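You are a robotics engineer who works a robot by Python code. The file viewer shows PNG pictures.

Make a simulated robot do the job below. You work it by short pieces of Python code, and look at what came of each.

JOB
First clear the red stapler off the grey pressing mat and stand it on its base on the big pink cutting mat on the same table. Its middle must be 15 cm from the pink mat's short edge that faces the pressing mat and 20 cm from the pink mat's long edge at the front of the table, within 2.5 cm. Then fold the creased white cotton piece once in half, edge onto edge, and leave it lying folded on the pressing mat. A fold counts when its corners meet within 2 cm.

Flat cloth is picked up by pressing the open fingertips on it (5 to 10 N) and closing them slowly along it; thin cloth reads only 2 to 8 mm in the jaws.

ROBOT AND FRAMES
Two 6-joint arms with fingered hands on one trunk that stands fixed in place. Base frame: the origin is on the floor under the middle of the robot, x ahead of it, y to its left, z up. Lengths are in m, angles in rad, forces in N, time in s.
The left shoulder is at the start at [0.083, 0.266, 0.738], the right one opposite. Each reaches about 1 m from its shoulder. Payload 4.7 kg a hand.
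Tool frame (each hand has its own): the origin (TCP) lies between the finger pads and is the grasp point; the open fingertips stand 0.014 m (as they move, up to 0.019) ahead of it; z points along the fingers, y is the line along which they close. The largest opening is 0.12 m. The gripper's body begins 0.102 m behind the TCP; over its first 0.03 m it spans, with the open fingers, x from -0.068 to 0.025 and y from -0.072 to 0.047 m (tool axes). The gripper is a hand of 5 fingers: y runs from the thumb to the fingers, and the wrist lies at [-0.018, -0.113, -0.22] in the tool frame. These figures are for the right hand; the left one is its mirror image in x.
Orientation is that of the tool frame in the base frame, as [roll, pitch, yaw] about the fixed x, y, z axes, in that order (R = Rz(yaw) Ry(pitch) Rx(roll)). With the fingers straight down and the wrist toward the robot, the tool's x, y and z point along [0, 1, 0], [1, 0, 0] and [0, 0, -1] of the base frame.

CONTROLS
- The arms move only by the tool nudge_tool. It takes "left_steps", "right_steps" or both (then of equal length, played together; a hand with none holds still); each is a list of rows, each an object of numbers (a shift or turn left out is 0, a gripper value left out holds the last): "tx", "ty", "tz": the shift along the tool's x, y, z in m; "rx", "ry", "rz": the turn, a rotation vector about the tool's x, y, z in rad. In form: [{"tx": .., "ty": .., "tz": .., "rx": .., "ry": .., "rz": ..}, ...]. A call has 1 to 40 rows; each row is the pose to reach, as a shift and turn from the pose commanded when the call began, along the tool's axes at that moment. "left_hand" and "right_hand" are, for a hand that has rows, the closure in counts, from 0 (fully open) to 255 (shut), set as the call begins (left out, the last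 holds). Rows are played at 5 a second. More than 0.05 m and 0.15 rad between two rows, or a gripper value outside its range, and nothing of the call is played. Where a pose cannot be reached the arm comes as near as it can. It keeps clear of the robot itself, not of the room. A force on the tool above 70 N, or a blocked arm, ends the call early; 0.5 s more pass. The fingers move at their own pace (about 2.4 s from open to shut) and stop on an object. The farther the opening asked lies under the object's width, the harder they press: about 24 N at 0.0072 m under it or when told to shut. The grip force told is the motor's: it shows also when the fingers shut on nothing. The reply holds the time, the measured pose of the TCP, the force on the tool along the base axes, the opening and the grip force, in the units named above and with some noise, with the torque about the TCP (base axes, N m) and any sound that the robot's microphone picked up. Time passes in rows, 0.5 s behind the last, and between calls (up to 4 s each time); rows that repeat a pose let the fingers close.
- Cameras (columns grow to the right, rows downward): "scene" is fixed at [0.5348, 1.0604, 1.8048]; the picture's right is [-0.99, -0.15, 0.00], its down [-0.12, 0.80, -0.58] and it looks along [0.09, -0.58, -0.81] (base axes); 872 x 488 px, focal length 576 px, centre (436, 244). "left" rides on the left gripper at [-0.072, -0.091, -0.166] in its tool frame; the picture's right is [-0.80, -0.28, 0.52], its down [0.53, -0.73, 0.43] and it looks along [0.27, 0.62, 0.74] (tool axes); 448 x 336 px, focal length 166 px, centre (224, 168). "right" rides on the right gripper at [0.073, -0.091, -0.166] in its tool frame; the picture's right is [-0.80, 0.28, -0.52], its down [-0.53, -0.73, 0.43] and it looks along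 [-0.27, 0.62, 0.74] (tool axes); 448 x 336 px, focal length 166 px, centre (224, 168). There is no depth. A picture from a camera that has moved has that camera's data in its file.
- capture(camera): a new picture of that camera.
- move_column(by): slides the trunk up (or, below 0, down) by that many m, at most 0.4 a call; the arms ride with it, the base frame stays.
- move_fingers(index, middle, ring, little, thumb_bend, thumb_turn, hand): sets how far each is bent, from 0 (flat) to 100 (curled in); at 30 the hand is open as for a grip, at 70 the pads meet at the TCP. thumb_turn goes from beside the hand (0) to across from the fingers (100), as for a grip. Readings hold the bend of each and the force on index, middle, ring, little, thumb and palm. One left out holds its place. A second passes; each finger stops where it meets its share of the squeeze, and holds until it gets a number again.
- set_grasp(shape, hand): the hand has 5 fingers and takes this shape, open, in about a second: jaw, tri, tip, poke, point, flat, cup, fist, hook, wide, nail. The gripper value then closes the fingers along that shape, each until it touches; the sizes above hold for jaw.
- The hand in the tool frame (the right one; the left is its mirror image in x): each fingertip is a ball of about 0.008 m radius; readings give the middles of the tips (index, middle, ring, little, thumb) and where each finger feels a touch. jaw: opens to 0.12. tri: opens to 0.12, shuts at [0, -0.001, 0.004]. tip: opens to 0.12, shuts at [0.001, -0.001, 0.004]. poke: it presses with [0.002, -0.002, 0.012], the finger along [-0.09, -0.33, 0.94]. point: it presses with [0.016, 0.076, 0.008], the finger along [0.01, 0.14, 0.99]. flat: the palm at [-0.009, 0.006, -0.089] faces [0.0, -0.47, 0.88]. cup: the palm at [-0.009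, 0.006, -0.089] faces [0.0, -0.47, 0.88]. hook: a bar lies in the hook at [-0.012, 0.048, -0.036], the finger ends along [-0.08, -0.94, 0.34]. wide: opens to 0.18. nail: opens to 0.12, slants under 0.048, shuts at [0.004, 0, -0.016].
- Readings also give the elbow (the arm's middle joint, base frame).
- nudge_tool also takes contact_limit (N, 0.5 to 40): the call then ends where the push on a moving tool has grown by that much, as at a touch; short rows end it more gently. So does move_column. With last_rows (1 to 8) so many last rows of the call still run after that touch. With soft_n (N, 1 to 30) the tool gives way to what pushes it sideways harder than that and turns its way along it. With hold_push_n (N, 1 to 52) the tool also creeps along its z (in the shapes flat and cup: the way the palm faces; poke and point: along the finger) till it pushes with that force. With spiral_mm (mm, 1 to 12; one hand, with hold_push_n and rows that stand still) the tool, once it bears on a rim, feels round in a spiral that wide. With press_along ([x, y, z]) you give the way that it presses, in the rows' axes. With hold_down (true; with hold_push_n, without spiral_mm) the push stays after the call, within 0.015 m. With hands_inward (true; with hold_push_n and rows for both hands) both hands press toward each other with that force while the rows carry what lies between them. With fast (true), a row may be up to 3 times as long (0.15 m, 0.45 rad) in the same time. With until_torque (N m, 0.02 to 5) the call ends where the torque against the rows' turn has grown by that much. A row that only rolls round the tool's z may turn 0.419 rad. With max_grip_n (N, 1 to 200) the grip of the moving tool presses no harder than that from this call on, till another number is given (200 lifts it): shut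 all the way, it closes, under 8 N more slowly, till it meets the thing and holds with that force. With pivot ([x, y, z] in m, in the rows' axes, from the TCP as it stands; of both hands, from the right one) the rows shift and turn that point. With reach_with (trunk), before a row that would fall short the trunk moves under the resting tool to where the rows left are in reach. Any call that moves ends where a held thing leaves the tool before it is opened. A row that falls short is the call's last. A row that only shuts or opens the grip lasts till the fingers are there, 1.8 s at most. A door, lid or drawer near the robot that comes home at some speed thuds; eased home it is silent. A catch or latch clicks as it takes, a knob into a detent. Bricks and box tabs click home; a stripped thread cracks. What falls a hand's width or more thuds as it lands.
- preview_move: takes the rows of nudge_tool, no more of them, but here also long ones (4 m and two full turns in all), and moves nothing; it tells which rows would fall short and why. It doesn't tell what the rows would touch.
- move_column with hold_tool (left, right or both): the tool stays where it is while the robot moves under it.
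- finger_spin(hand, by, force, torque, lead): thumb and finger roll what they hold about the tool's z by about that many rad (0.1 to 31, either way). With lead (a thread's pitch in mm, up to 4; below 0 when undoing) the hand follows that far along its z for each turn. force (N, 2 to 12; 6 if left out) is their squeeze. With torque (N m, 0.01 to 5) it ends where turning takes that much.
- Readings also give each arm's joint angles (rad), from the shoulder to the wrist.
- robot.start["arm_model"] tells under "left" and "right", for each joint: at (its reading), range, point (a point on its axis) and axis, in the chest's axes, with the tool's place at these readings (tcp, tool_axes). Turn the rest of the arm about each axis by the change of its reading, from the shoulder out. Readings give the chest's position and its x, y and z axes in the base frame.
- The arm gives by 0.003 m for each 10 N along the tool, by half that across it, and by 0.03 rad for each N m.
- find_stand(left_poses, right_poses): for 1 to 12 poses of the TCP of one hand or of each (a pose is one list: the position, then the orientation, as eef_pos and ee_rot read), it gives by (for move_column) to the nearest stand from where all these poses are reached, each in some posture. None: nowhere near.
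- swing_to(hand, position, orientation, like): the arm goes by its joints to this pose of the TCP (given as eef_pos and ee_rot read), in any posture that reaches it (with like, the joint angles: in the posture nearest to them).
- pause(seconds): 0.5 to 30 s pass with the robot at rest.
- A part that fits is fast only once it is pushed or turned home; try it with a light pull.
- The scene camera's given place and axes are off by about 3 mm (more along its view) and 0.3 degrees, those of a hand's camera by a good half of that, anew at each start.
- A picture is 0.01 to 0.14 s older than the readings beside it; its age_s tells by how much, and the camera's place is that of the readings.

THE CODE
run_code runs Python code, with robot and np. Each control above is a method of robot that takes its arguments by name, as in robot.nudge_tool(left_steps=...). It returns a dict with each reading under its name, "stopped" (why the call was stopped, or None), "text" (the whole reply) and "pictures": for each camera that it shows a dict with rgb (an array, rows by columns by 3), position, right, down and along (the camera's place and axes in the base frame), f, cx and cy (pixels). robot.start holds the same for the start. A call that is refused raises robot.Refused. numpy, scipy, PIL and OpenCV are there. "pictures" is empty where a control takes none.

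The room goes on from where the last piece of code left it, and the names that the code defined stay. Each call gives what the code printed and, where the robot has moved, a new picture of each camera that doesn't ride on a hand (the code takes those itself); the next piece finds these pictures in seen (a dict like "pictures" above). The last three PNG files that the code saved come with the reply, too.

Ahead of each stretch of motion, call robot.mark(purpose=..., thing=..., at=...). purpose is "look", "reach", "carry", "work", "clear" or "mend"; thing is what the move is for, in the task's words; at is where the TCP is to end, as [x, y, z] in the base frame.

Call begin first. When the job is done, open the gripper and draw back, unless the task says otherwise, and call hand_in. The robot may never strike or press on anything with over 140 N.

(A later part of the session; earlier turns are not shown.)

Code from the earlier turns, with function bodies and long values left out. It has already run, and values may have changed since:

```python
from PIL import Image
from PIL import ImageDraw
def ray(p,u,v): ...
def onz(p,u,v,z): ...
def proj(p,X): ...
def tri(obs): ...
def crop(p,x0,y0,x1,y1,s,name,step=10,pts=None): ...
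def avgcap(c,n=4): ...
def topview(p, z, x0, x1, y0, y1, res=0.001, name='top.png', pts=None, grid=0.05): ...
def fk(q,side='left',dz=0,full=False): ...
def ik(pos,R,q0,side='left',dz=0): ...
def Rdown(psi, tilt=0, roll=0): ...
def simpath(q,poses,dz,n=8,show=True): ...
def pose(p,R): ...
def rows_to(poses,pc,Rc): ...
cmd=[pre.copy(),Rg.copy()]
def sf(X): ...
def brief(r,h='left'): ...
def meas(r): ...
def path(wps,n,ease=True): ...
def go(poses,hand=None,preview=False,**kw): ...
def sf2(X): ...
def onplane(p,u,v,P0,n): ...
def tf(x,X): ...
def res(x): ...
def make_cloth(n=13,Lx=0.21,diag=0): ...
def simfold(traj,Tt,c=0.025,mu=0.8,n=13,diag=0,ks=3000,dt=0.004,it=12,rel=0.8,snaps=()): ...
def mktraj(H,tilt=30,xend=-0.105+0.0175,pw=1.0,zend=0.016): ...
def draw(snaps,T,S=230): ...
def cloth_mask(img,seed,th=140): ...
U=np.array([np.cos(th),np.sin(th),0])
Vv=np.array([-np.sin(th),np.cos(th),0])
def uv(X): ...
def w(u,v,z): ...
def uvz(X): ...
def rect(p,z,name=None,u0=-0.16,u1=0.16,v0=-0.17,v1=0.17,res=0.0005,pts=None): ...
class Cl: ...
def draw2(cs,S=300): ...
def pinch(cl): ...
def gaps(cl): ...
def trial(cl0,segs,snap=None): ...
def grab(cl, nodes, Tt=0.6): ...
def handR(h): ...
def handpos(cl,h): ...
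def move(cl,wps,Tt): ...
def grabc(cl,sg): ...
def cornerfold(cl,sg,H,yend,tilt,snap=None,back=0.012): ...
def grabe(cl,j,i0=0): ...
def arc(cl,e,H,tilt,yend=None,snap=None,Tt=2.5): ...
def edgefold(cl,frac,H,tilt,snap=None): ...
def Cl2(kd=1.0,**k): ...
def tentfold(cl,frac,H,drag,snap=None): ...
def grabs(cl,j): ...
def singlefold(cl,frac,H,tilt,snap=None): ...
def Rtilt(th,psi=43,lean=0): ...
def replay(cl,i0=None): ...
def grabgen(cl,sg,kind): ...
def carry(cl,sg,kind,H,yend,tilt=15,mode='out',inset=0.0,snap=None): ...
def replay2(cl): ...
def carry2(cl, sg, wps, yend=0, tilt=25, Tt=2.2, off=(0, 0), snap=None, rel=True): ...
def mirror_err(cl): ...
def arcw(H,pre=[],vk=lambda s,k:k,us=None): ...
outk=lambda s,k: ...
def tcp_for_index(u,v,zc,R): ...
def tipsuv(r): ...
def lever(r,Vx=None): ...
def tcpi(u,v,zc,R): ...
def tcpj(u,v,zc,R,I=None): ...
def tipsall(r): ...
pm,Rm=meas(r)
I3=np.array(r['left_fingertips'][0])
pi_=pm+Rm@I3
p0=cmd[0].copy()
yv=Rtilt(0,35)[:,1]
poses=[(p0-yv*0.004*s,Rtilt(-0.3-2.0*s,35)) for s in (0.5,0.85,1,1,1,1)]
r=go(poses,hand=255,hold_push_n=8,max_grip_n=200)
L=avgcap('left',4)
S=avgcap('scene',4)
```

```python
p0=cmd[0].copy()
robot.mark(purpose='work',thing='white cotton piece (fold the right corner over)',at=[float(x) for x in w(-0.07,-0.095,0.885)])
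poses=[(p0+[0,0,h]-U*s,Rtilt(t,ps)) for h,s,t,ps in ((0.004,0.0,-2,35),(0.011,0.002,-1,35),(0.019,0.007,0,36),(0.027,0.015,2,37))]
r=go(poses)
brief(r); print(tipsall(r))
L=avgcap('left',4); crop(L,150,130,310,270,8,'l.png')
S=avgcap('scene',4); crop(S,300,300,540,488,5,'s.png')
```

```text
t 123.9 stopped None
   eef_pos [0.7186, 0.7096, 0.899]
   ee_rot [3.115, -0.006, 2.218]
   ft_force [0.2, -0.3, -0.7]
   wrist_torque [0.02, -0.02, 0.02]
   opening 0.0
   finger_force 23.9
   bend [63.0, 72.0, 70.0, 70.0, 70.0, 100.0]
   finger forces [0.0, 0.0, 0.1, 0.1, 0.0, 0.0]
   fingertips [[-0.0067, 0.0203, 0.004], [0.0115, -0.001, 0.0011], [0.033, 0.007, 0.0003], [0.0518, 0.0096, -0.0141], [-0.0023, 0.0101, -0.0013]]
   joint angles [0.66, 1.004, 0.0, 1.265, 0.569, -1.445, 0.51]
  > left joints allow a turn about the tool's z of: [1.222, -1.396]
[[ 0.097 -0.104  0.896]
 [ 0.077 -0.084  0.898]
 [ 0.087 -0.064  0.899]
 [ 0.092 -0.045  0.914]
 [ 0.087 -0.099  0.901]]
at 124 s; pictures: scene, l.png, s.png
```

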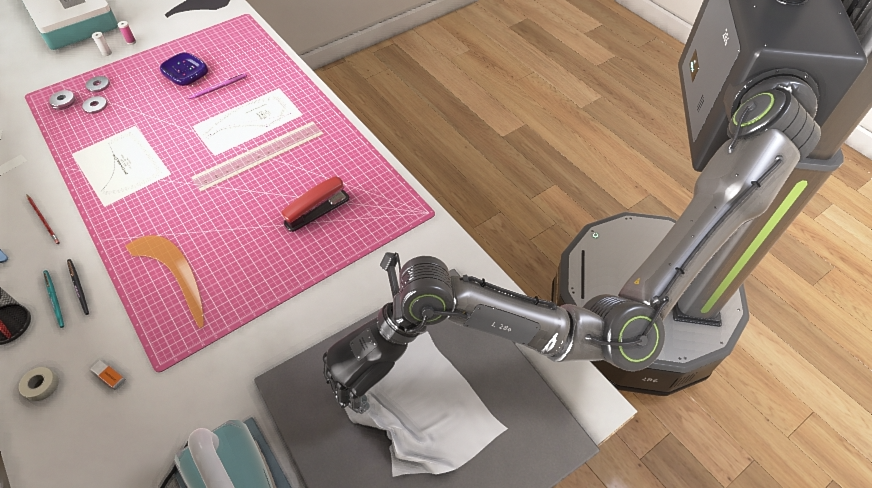

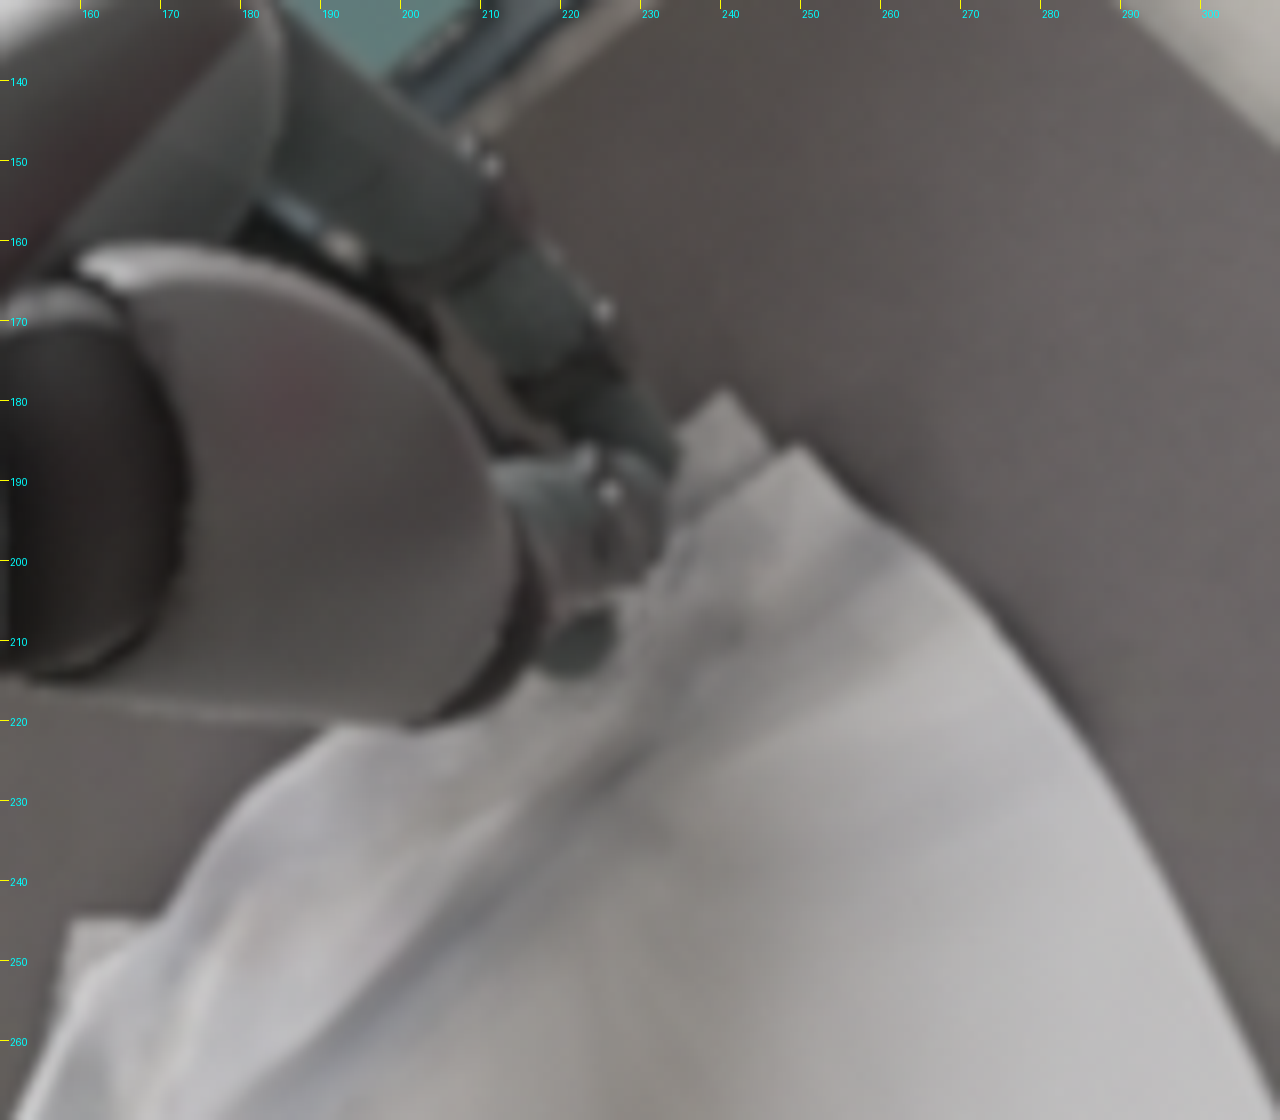

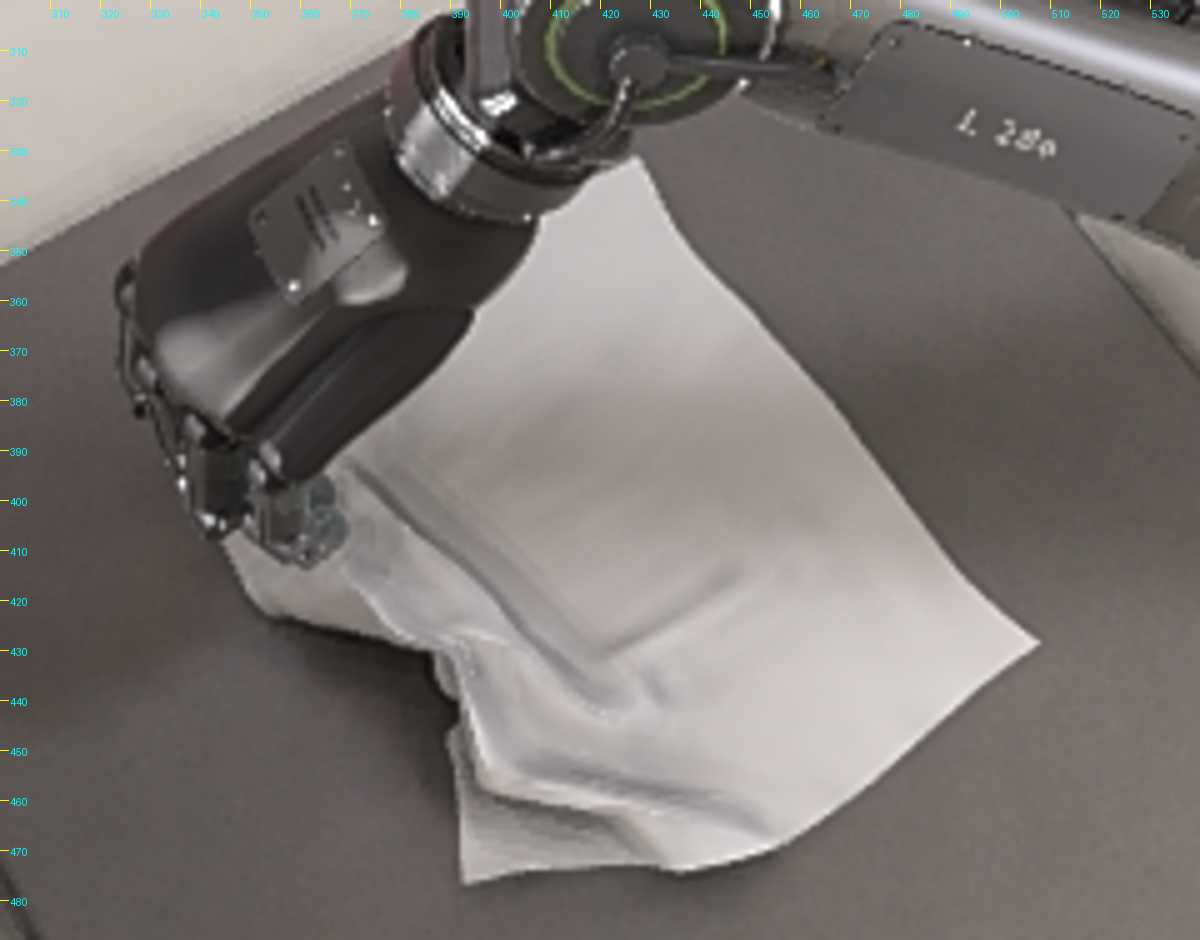

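```python
Lnow=L; Snow=S
ims=[]
for nm in ['L14b','L15','L16','L17','L18','L19']:
    p=globals()[nm]
    im=Image.fromarray(p['rgb']).crop((160,140,290,260)).resize((520,480),Image.BICUBIC)
    ImageDraw.Draw(im).text((5,5),nm+' '+str(np.round(uvz(np.array(p['position'])),3)),fill=(255,255,0))
    ims.append(np.array(im))
Image.fromarray(np.vstack([np.hstack(ims[:3]),np.hstack(ims[3:])])).save('old.png')
ims=[]
for nm in ['S14','S16','S17','S18']:
    p=globals()[nm]
    im=Image.fromarray(p['rgb']).crop((330,330,500,488)).resize((680,632),Image.BICUBIC)
    ImageDraw.Draw(im).text((5,5),nm,fill=(255,255,0))
    ims.append(np.array(im))
Image.fromarray(np.vstack([np.hstack(ims[:2]),np.hstack(ims[2:])])).save('old2.png')
```

```text
at 124 s; pictures: old.png, old2.png
```

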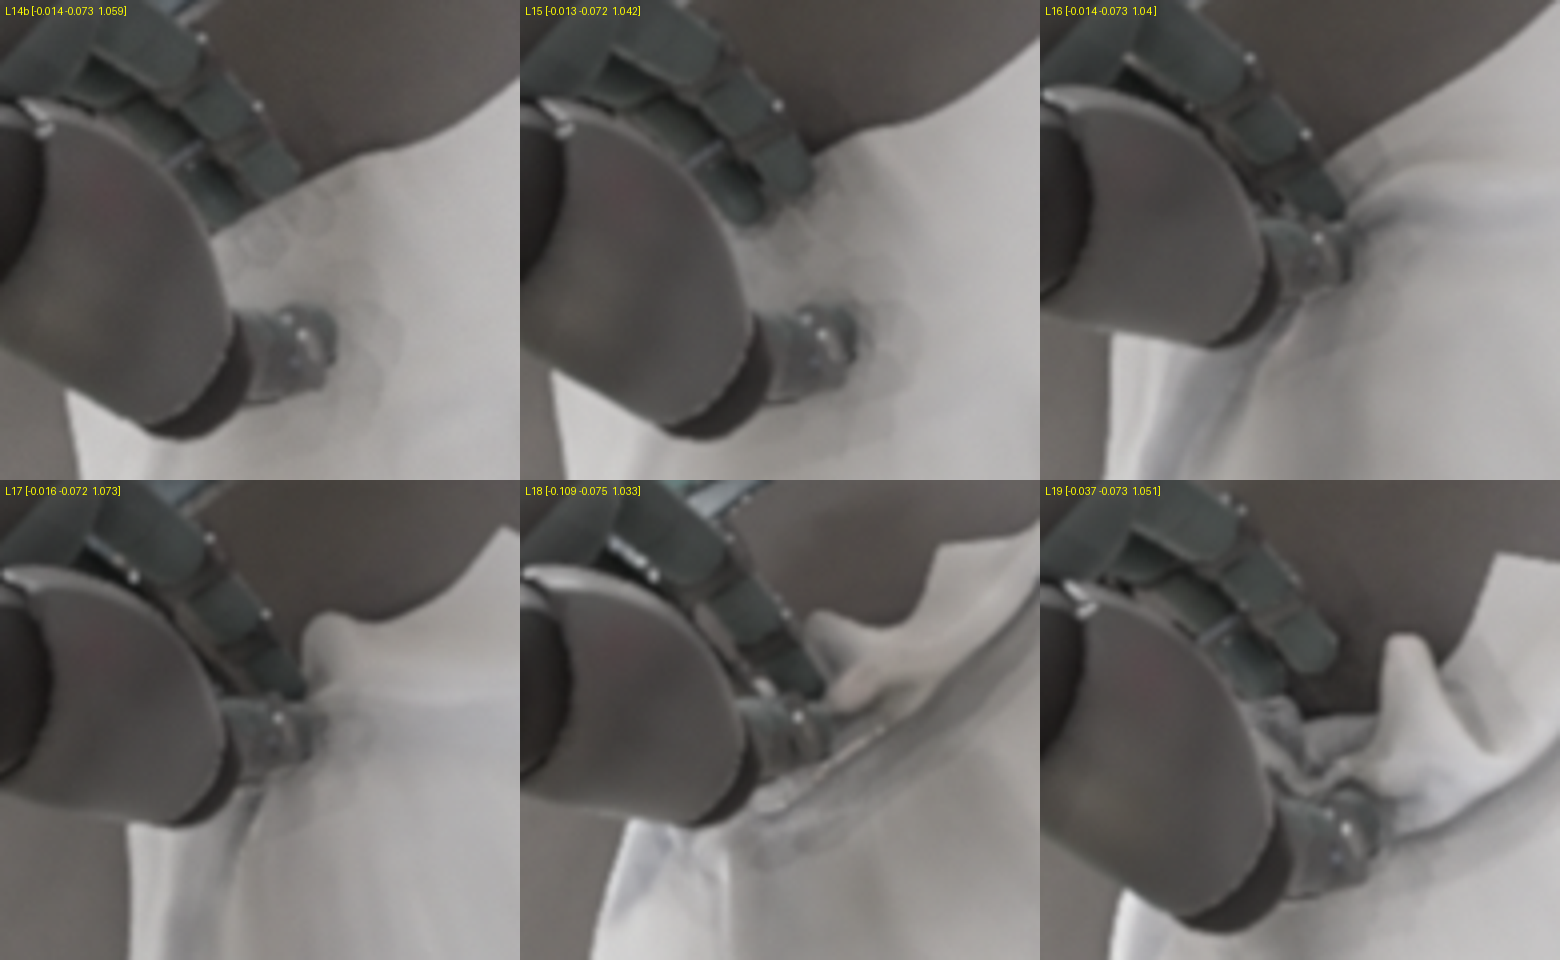

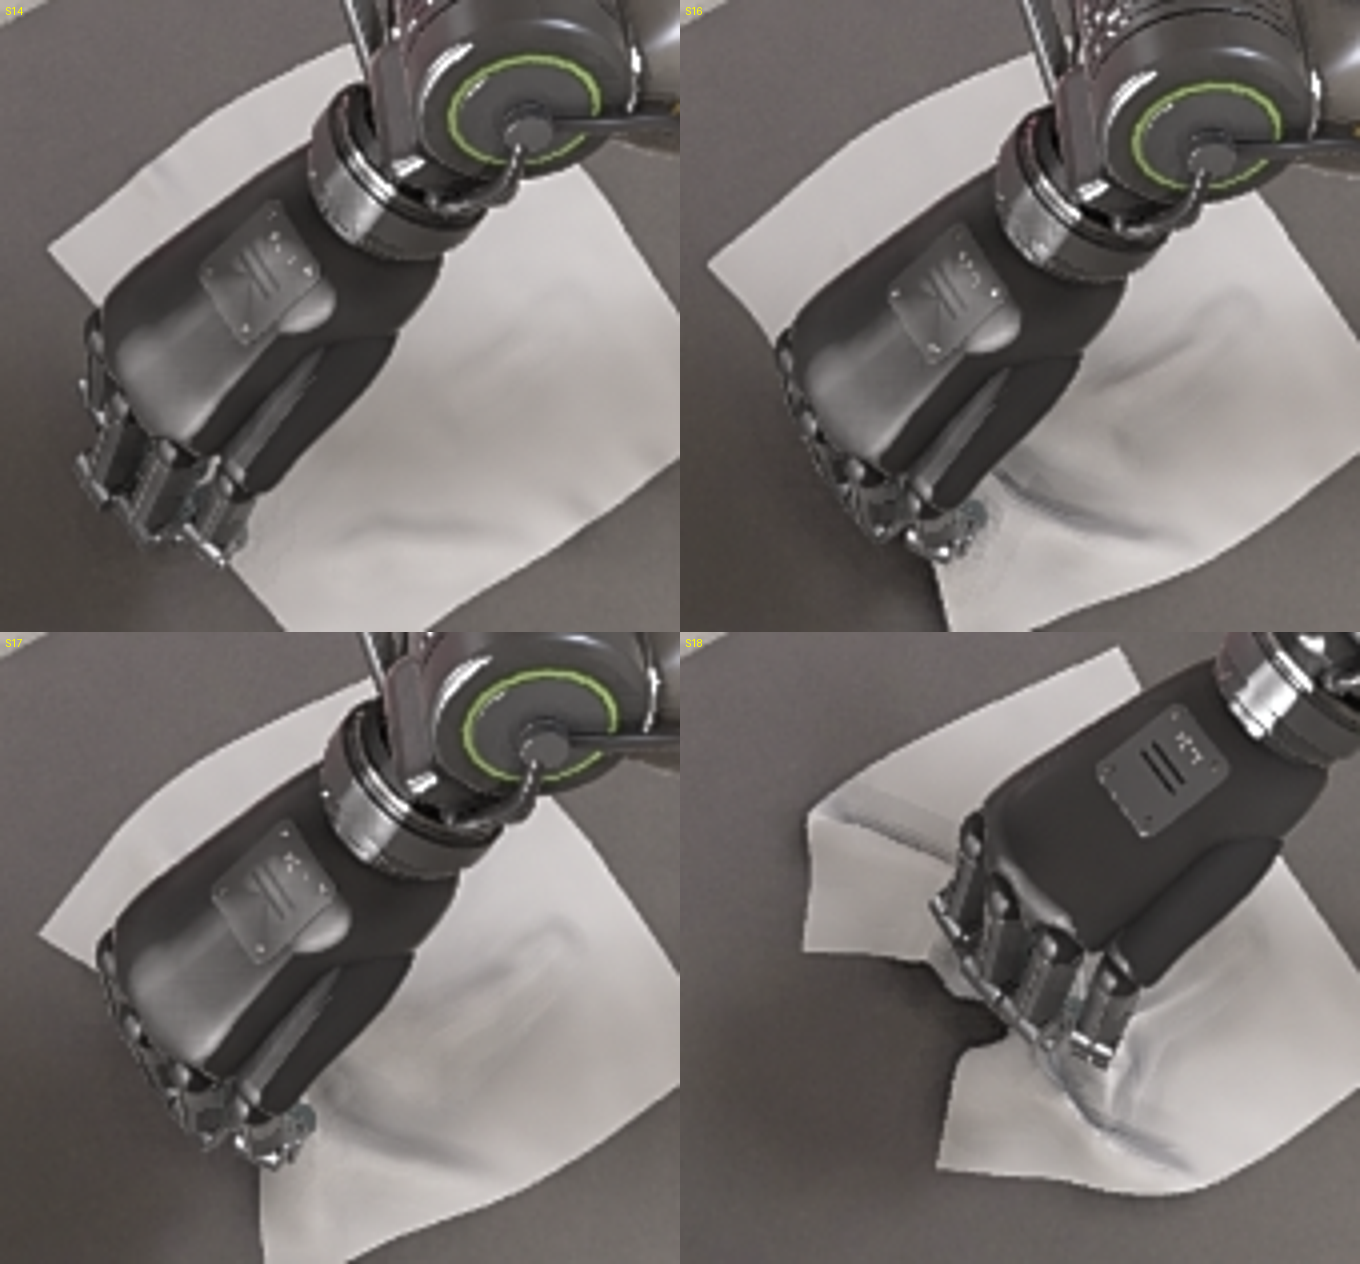

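```python
S=avgcap('scene',8); L=avgcap('left',8)
a=rect(S,0.863,None,u0=-0.13,u1=0.15,v0=-0.15,v1=0.15,res=0.0004)
b=rect(L,0.863,None,u0=-0.13,u1=0.15,v0=-0.15,v1=0.15,res=0.0004)
Image.fromarray(np.hstack([a,b])).save('r.png')
print('c2',uvz(onz(L,240.5,178,0.863)),'c1',uvz(onz(S,427.7,330.8,0.863)),'c3',uvz(onz(S,508.2,428.6,0.863)),'c4',uvz(onz(S,392.5,477,0.863)))
TH=np.array([0.0,-0.026,0.004])
def pv(nm,p,R):
    t=robot.preview_move(left_steps=rows_to([(p,R)],cmd[0],cmd[1]))['text']
    print(nm,np.round(p,3),t.split('left fingertips')[0][:230].replace('\n',' | '))
pv('c4 press',tcpj(0.095,0.035,0.872,Rtilt(-12,22)),Rtilt(-12,22))
pv('c4 end',tcpj(0.128,0.075,0.872,Rtilt(-12,48)),Rtilt(-12,48))
for th in (25,40):
    for ps in (25,43,60):
        pv('c1 %d %d'%(th,ps),tcpj(-0.09,-0.08,0.873,Rtilt(th,ps),TH),Rtilt(th,ps))
for th in (25,40):
    for ps in (43,70,90):
        pv('c3 %d %d'%(th,ps),tcpj(-0.06,0.03,0.873,Rtilt(th,ps),TH),Rtilt(th,ps))
for th in (-10,-25):
    for ps in (10,43,70):
        pv('rel2 %d %d'%(th,ps),w(0.115,-0.10,0.885),Rtilt(th,ps)); pv('rel4 %d %d'%(th,ps),w(0.115,0.085,0.885),Rtilt(th,ps))
```

```text
c2 [ 0.119 -0.119  0.863] c1 [-0.077 -0.122  0.863] c3 [-0.088  0.1    0.863] c4 [0.109 0.058 0.863]
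c4 press [0.618 0.815 0.883] every row is in reach | 
c4 end [0.619 0.856 0.883] every row is in reach | 
c1 25 25 [0.606 0.616 0.888] every row is in reach | 
c1 25 43 [0.602 0.622 0.888] every row is in reach | 
c1 25 60 [0.597 0.626 0.888] every row is in reach | 
c1 40 25 [0.601 0.614 0.893] every row is in reach | 
c1 40 43 [0.598 0.619 0.893] every row is in reach | 
c1 40 60 [0.594 0.622 0.893] every row is in reach | 
c3 25 43 [0.549 0.723 0.888] every row is in reach | 
c3 25 70 [0.54  0.729 0.888] every row is in reach | 
c3 25 90 [0.533 0.73  0.888] left hand would fall short: row 1 (row 1: joint 5 at its end (1 is at the shoulder); short by 0.009 m and 0.052 rad; the last pose is in reach with the trunk moved by 0.05 m; with reach_with the robot looks for a place from which 
c3 40 43 [0.545 0.72  0.893] every row is in reach | 
c3 40 70 [0.539 0.724 0.893] every row is in reach | 
c3 40 90 [0.533 0.725 0.893] every row is in reach | 
rel2 -10 10 [0.749 0.732 0.885] every row is in reach | 
rel4 -10 10 [0.623 0.868 0.885] left hand would fall short: row 1 (row 1: the arm is stretched; short by 0.009 m and 0.017 rad; no clear posture reaches the last pose from here; it does with the tool turned by [0.506, 0.087, -0.105] rad about the base axes; with
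rel2 -10 43 [0.749 0.732 0.885] every row is in reach | 
rel4 -10 43 [0.623 0.868 0.885] every row is in reach | 
rel2 -10 70 [0.749 0.732 0.885] every row is in reach | 
rel4 -10 70 [0.623 0.868 0.885] every row is in reach | 
rel2 -25 10 [0.749 0.732 0.885] left hand would fall short: row 1 (row 1: the arm is stretched; short by 0.014 m and 0.227 rad; no clear posture reaches the last pose from here; it does with the tool turned by [0.401, -0.314, -0.157] rad about the base axes; wit
rel4 -25 10 [0.623 0.868 0.885] left hand would fall short: row 1 (row 1: the arm is stretched; short by 0.058 m and 0.209 rad; no clear posture reaches the last pose from here; it does with the tool turned by [0.401, -0.314, -0.157] rad about the base axes; wit
rel2 -25 43 [0.749 0.732 0.885] left hand would fall short: row 1 (row 1: the arm is stretched; short by 0.012 m and 0.122 rad; no clear posture reaches the last pose from here; it does with the tool turned by [0.349, -0.384, 0.0] rad about the base axes; with r
rel4 -25 43 [0.623 0.868 0.885] left hand would fall short: row 1 (row 1: the arm is stretched; short by 0.049 m and 0.122 rad; no clear posture reaches the last pose from here; it does with the tool turned by [0.349, -0.384, 0.0] rad about the base axes; with r
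rel2 -25 70 [0.749 0.732 0.885] left hand would fall short: row 1 (row 1: the arm is stretched; short by 0.011 m and 0.175 rad; no clear posture reaches the last pose from here; it does with the tool turned by [0.489, -0.175, 0.0] rad about the base axes; with r
rel4 -25 70 [0.623 0.868 0.885] left hand would fall short: row 1 (row 1: the arm is stretched; short by 0.041 m and 0.157 rad; no clear posture reaches the last pose from here; it does with the tool turned by [0.489, -0.175, 0.0] rad about the base axes; with r
at 124 s; pictures: scene, r.png
```

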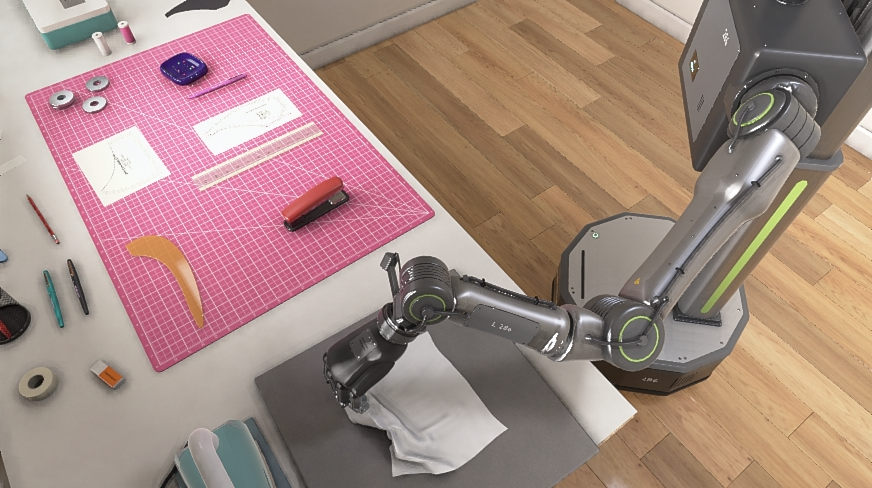

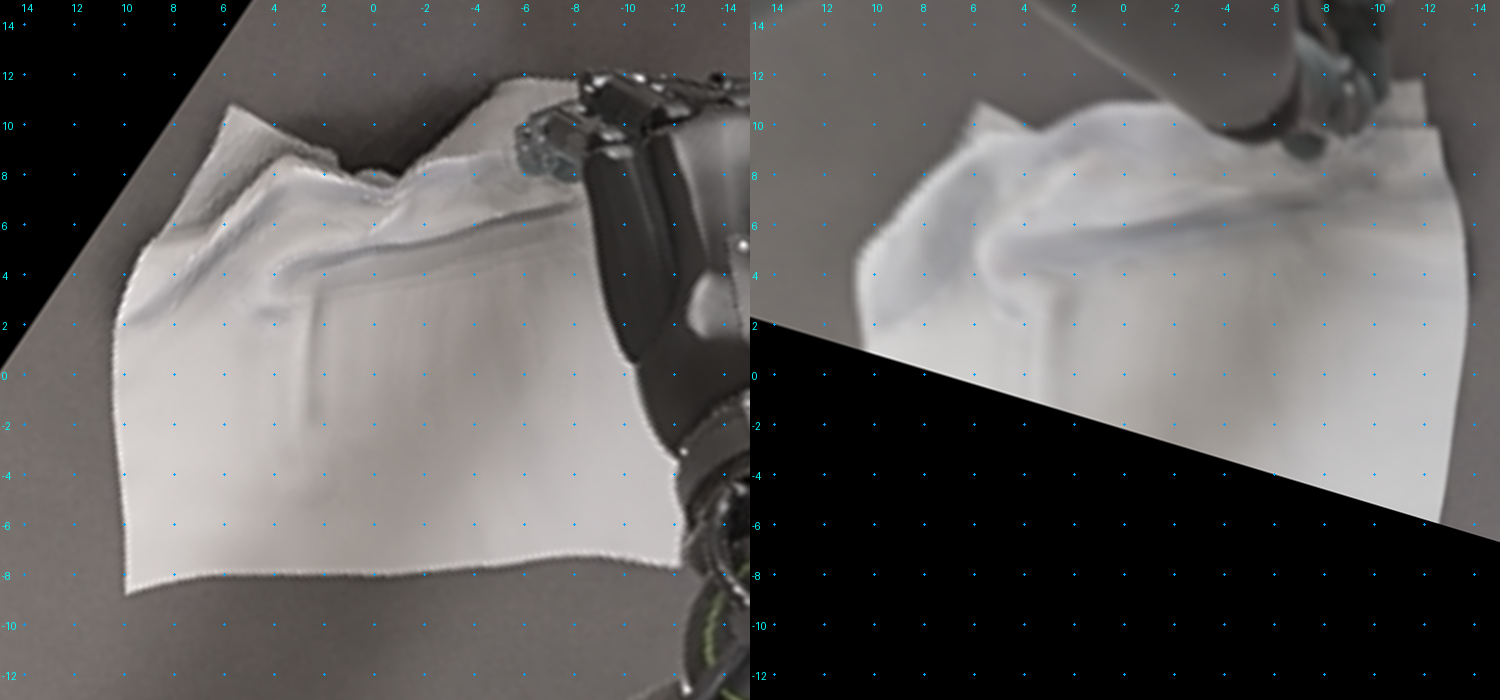

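```python
cmd[0],cmd[1]=meas(r)
IJ=np.array([-0.007,0.026,0.005])
R=Rtilt(-9,41)
pend=tcpj(0.130,-0.109,0.872,R)
pv('end',pend,R)
robot.mark(purpose='mend',thing='white cotton piece (draw the far right corner flat)',at=[float(x) for x in pend])
r=go(path([(tcpj(0.114,-0.108,0.890,R),R),(tcpj(0.1135,-0.108,0.880,R),R)],6),hand=183)
t=tipsall(r); print(t)
p0=cmd[0].copy(); d=(0.112-t[0,0])*U+(-0.108-t[0,1])*Vv
n=6
r=go([(p0+d*min(1,(i+1)/3)+np.array([0,0,(0.868-t[0,2])*(i+1)/n]),R) for i in range(n)],contact_limit=3)
print(r['stopped'],tipsall(r),r['left_ft_force'])
L=avgcap('left',4); crop(L,170,150,290,250,10,'l.png')
```

```text
end [0.743 0.725 0.881] every row is in reach | 
[[ 0.111 -0.11   0.881]
 [ 0.112 -0.09   0.882]
 [ 0.115 -0.071  0.888]
 [ 0.12  -0.053  0.901]
 [ 0.06  -0.101  0.891]]
stopped in row 6 (left hand): the force on the tool changed by as much as was asked; the commanded pose now lies on the row's line, as far along as the tool got [[ 0.113 -0.107  0.87 ]
 [ 0.114 -0.087  0.871]
 [ 0.117 -0.068  0.877]
 [ 0.122 -0.05   0.89 ]
 [ 0.062 -0.098  0.88 ]] [0.1, -0.5, 0.0]
at 128 s; pictures: scene, l.png
```

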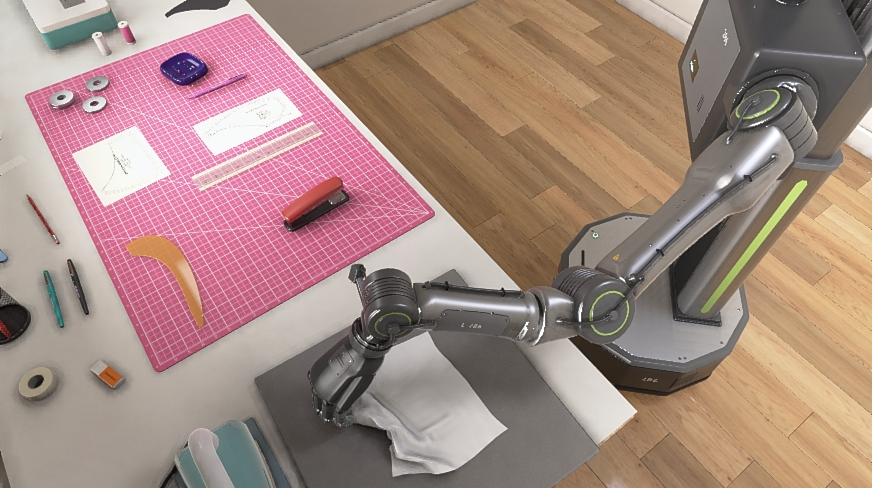

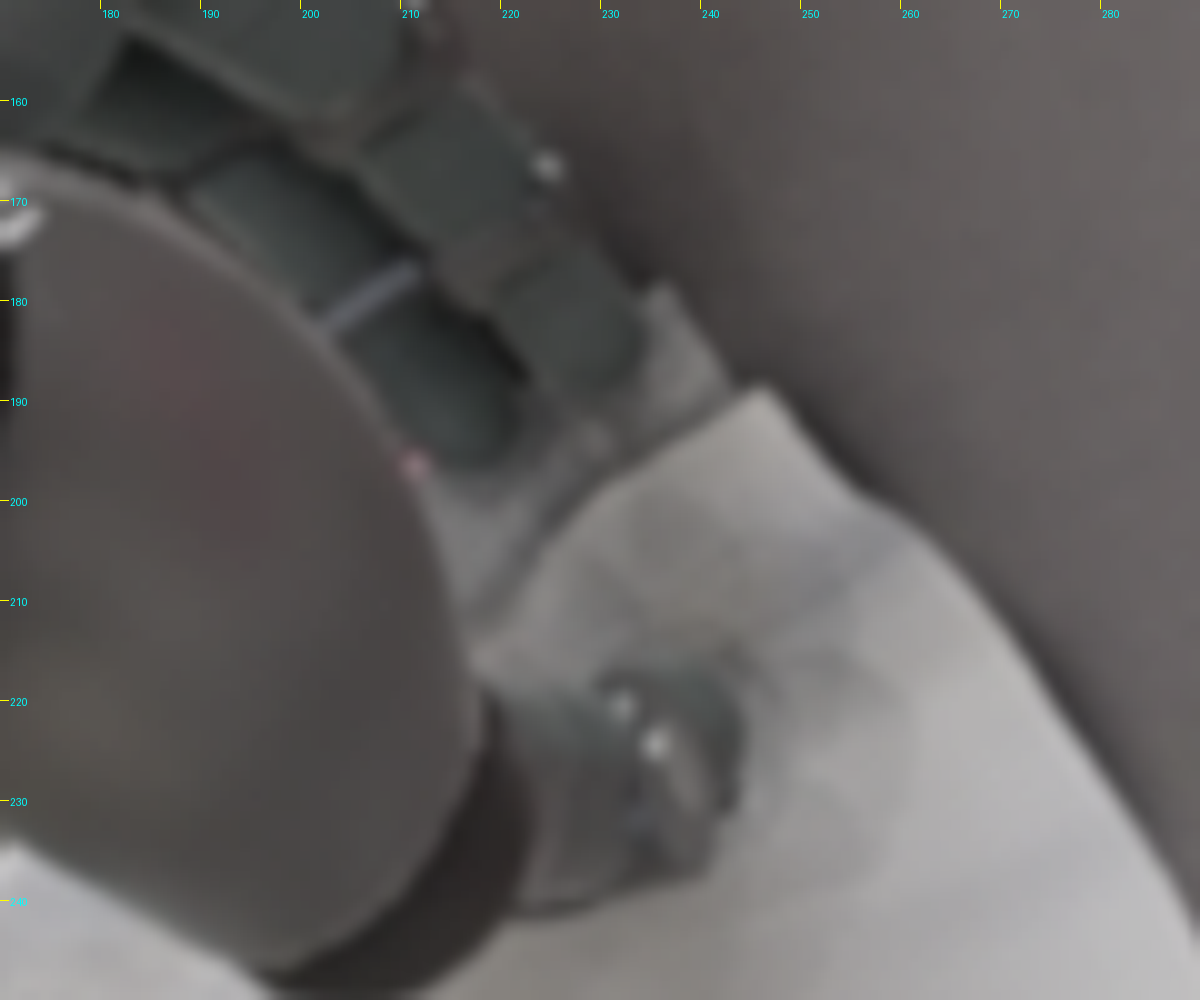

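```python
R=Rtilt(-9,41)
p0=cmd[0].copy()
poses=[(p0,R)]*2+path([(p0+U*0.020-Vv*0.002,R)],6)
r=go(poses,hold_push_n=4)
print(tipsall(r),r['left_ft_force'])
L=avgcap('left',3); crop(L,150,130,310,270,8,'l0.png')
R4=Rtilt(-12,22)
MJ=np.array([0.0126,0.026,0.0045])
ph=tcpj(0.103,0.056,0.886,R4,MJ)
robot.mark(purpose='mend',thing='white cotton piece (draw the far left corner flat)',at=[float(x) for x in tcpj(0.121,0.098,0.872,Rtilt(-10,48),MJ)])
p0=cmd[0].copy()
poses=path([(p0+[0,0,0.022]-U*0.003,R),((p0+ph)/2*[1,1,0]+[0,0,0.925],Rtilt(-9,32)),(ph+[0,0,0.018],R4),(ph,R4)],14)
r=go(poses)
print(r['stopped'],tipsall(r))
L=avgcap('left',4); crop(L,150,130,310,270,8,'l.png')
S=avgcap('scene',4)
a=rect(S,0.863,None,u0=-0.13,u1=0.15,v0=-0.15,v1=0.15,res=0.0004)
b=rect(L,0.863,None,u0=-0.13,u1=0.15,v0=-0.15,v1=0.15,res=0.0004)
Image.fromarray(np.hstack([a,b])).save('r.png')
```

```text
[[ 0.13  -0.11   0.872]
 [ 0.134 -0.09   0.871]
 [ 0.136 -0.07   0.876]
 [ 0.14  -0.052  0.889]
 [ 0.081 -0.1    0.879]] [-2.6, -1.6, 7.1]
None [[0.095 0.04  0.887]
 [0.101 0.059 0.888]
 [0.111 0.077 0.892]
 [0.122 0.092 0.905]
 [0.049 0.065 0.899]]
at 133 s; pictures: scene, l0.png, l.png, r.png
```

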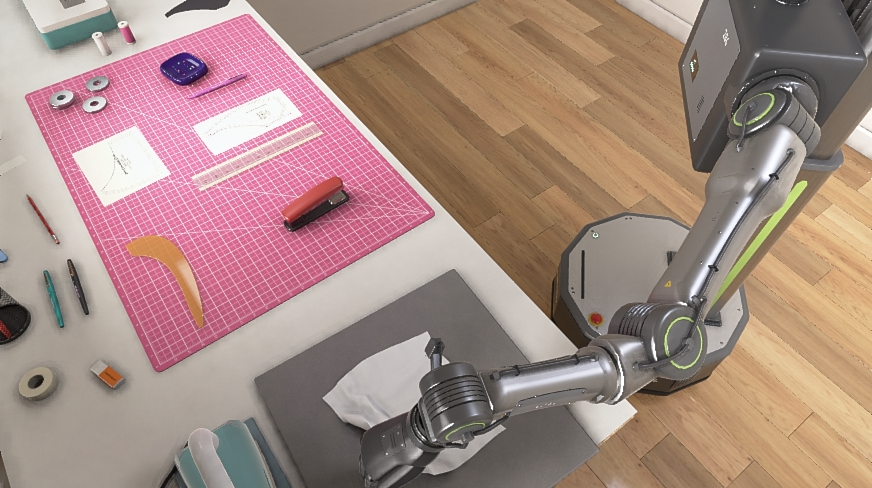

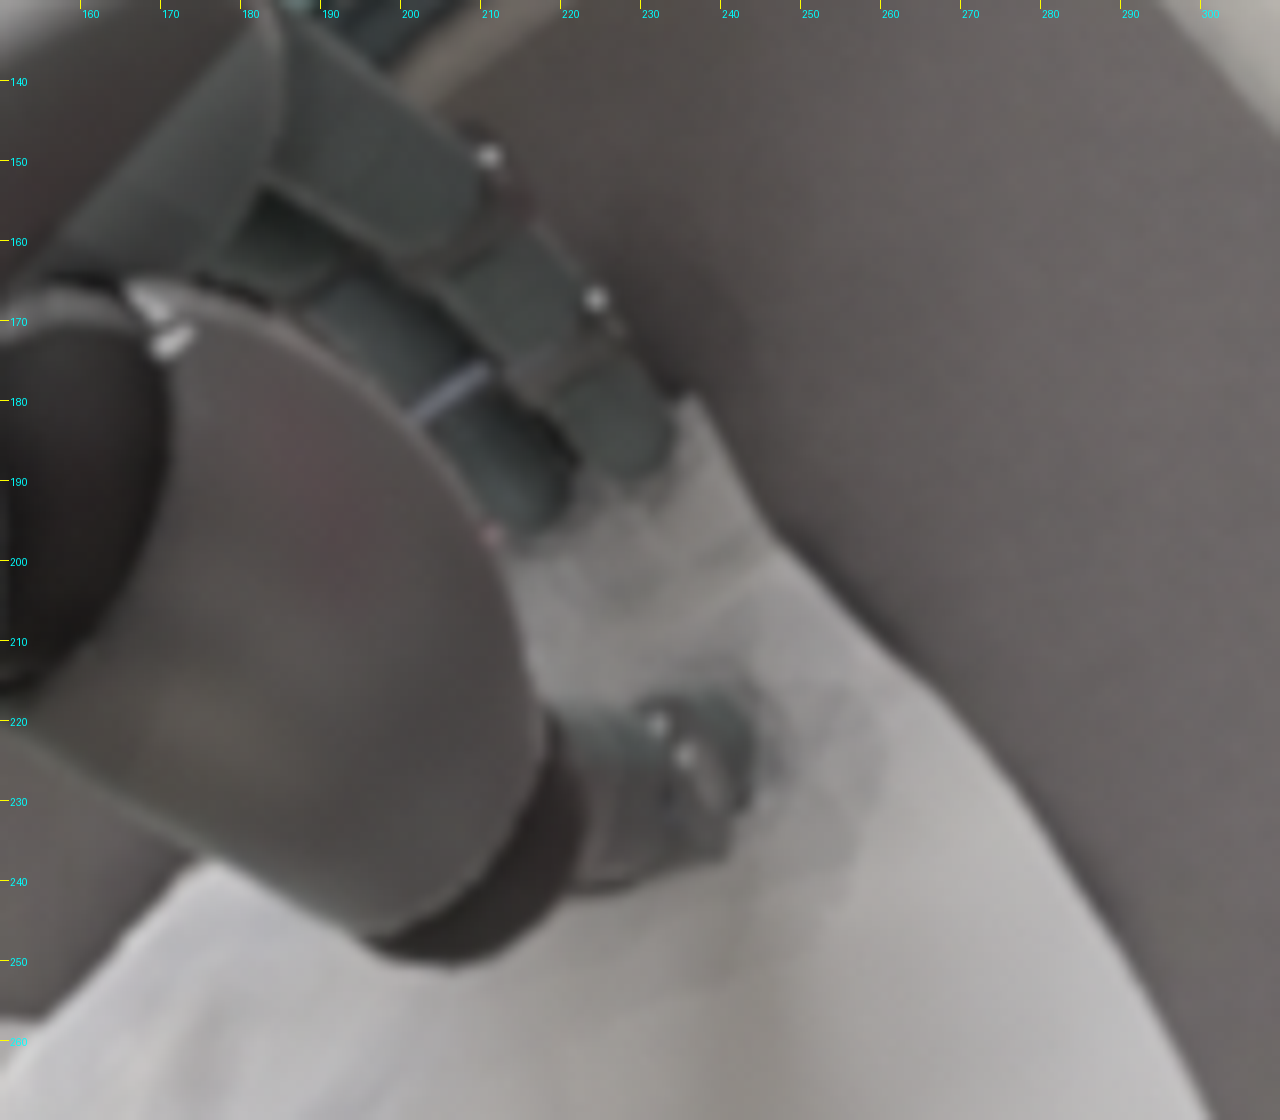

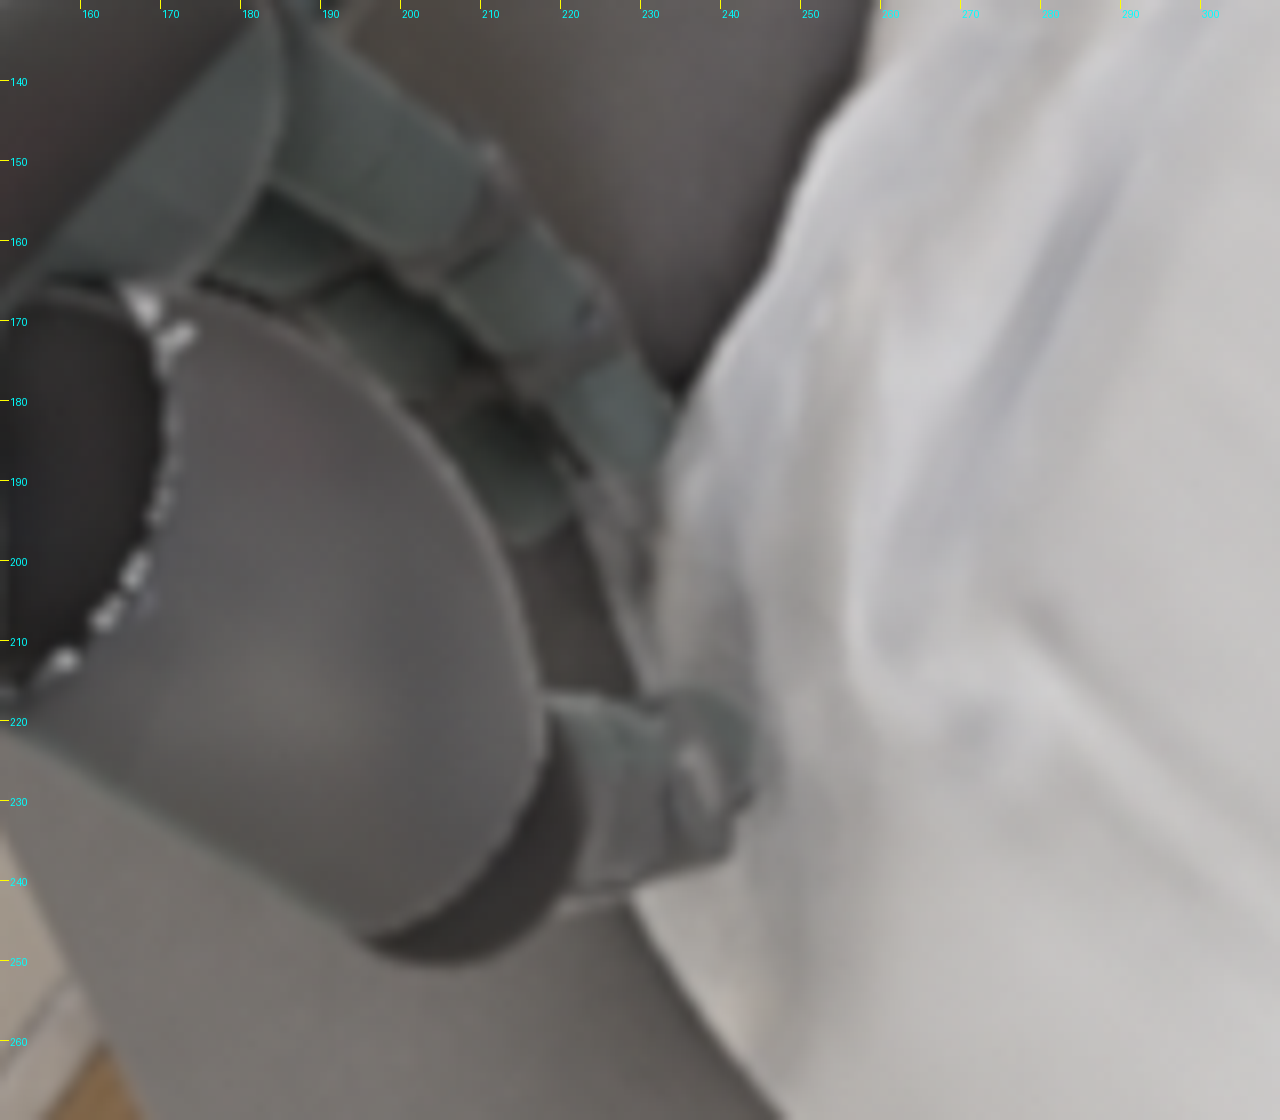

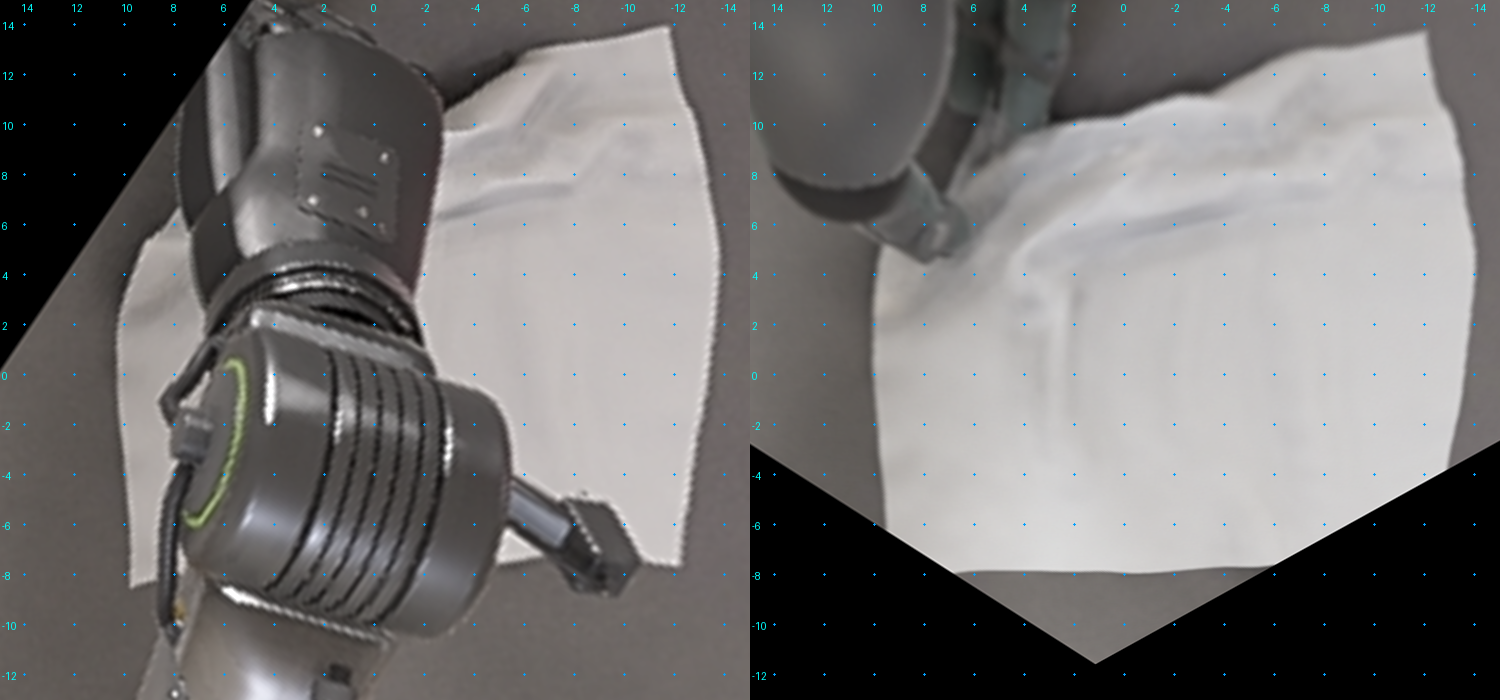

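```python
L=avgcap('left',10)
p=dict(L); p['rgb']=np.clip((L['rgb'].astype(float)-30)*2.2,0,255).astype(np.uint8)
crop(p,200,165,255,225,18,'l.png',step=5)
rect(p,0.863,'r.png',u0=0.03,u1=0.14,v0=0.0,v1=0.11,res=0.00013,pts=[t[:2] for t in tipsall(r)])
print(tipsall(r))
```

```text
[[0.095 0.04  0.887]
 [0.101 0.059 0.888]
 [0.111 0.077 0.892]
 [0.122 0.092 0.905]
 [0.049 0.065 0.899]]
at 133 s; pictures: l.png, r.png
```

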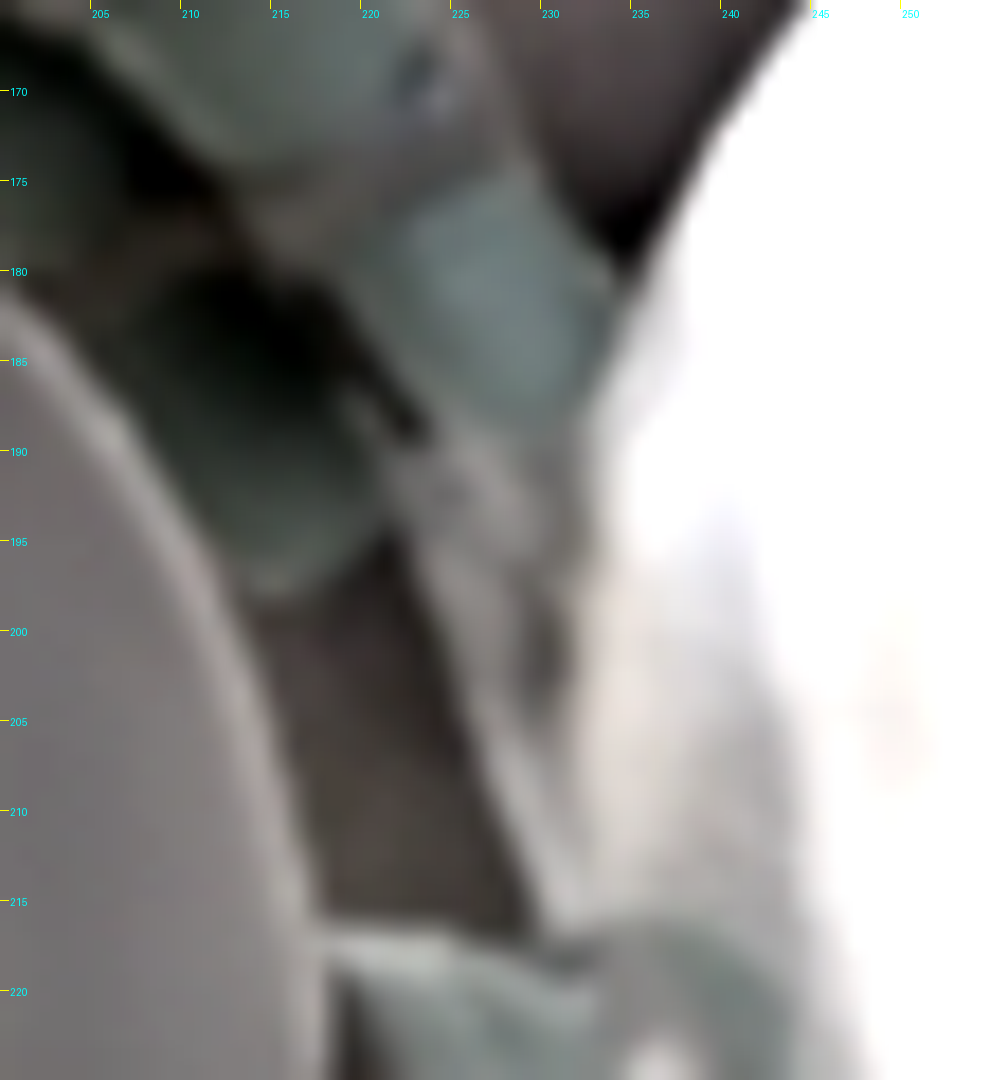

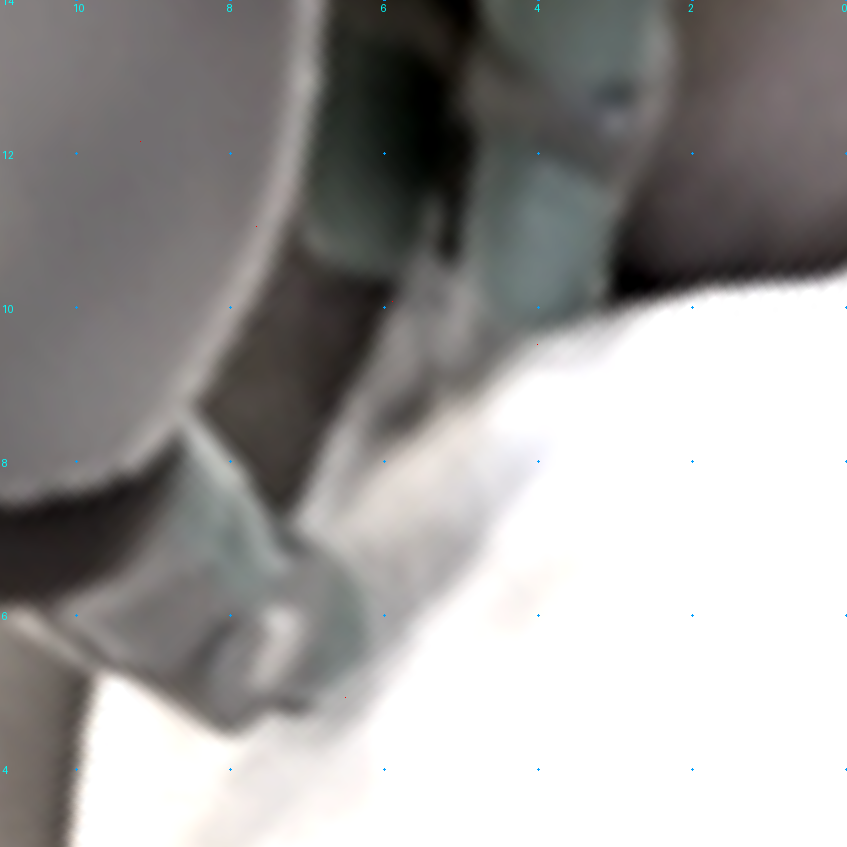

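```python
Re=Rtilt(-10,47); pend=tcpj(0.123,0.099,0.872,Re)
pv('end',pend,Re)
t=tipsall(r)
p0=cmd[0].copy(); d=(0.0985-t[0,0])*U+(0.0535-t[0,1])*Vv
r=go([(p0+d*s+np.array([0,0,-0.007*s*s]),R4) for s in (0.5,1.0)])
t=tipsall(r); p0=cmd[0].copy(); d=(0.0985-t[0,0])*U+(0.0535-t[0,1])*Vv
n=6
r=go([(p0+d*min(1,(i+1)/3)+np.array([0,0,(0.8675-t[0,2])*(i+1)/n]),R4) for i in range(n)],contact_limit=3)
print(r['stopped'],tipsall(r),r['left_ft_force'])
L=avgcap('left',4); crop(L,170,150,290,250,10,'l.png')
```

```text
end [0.597 0.87  0.881] every row is in reach | 
stopped in row 6 (left hand): the force on the tool changed by as much as was asked; the commanded pose now lies on the row's line, as far along as the tool got [[0.098 0.053 0.872]
 [0.105 0.071 0.873]
 [0.115 0.089 0.878]
 [0.126 0.104 0.89 ]
 [0.053 0.077 0.884]] [0.5, 0.3, 1.7]
at 136 s; pictures: scene, l.png
```

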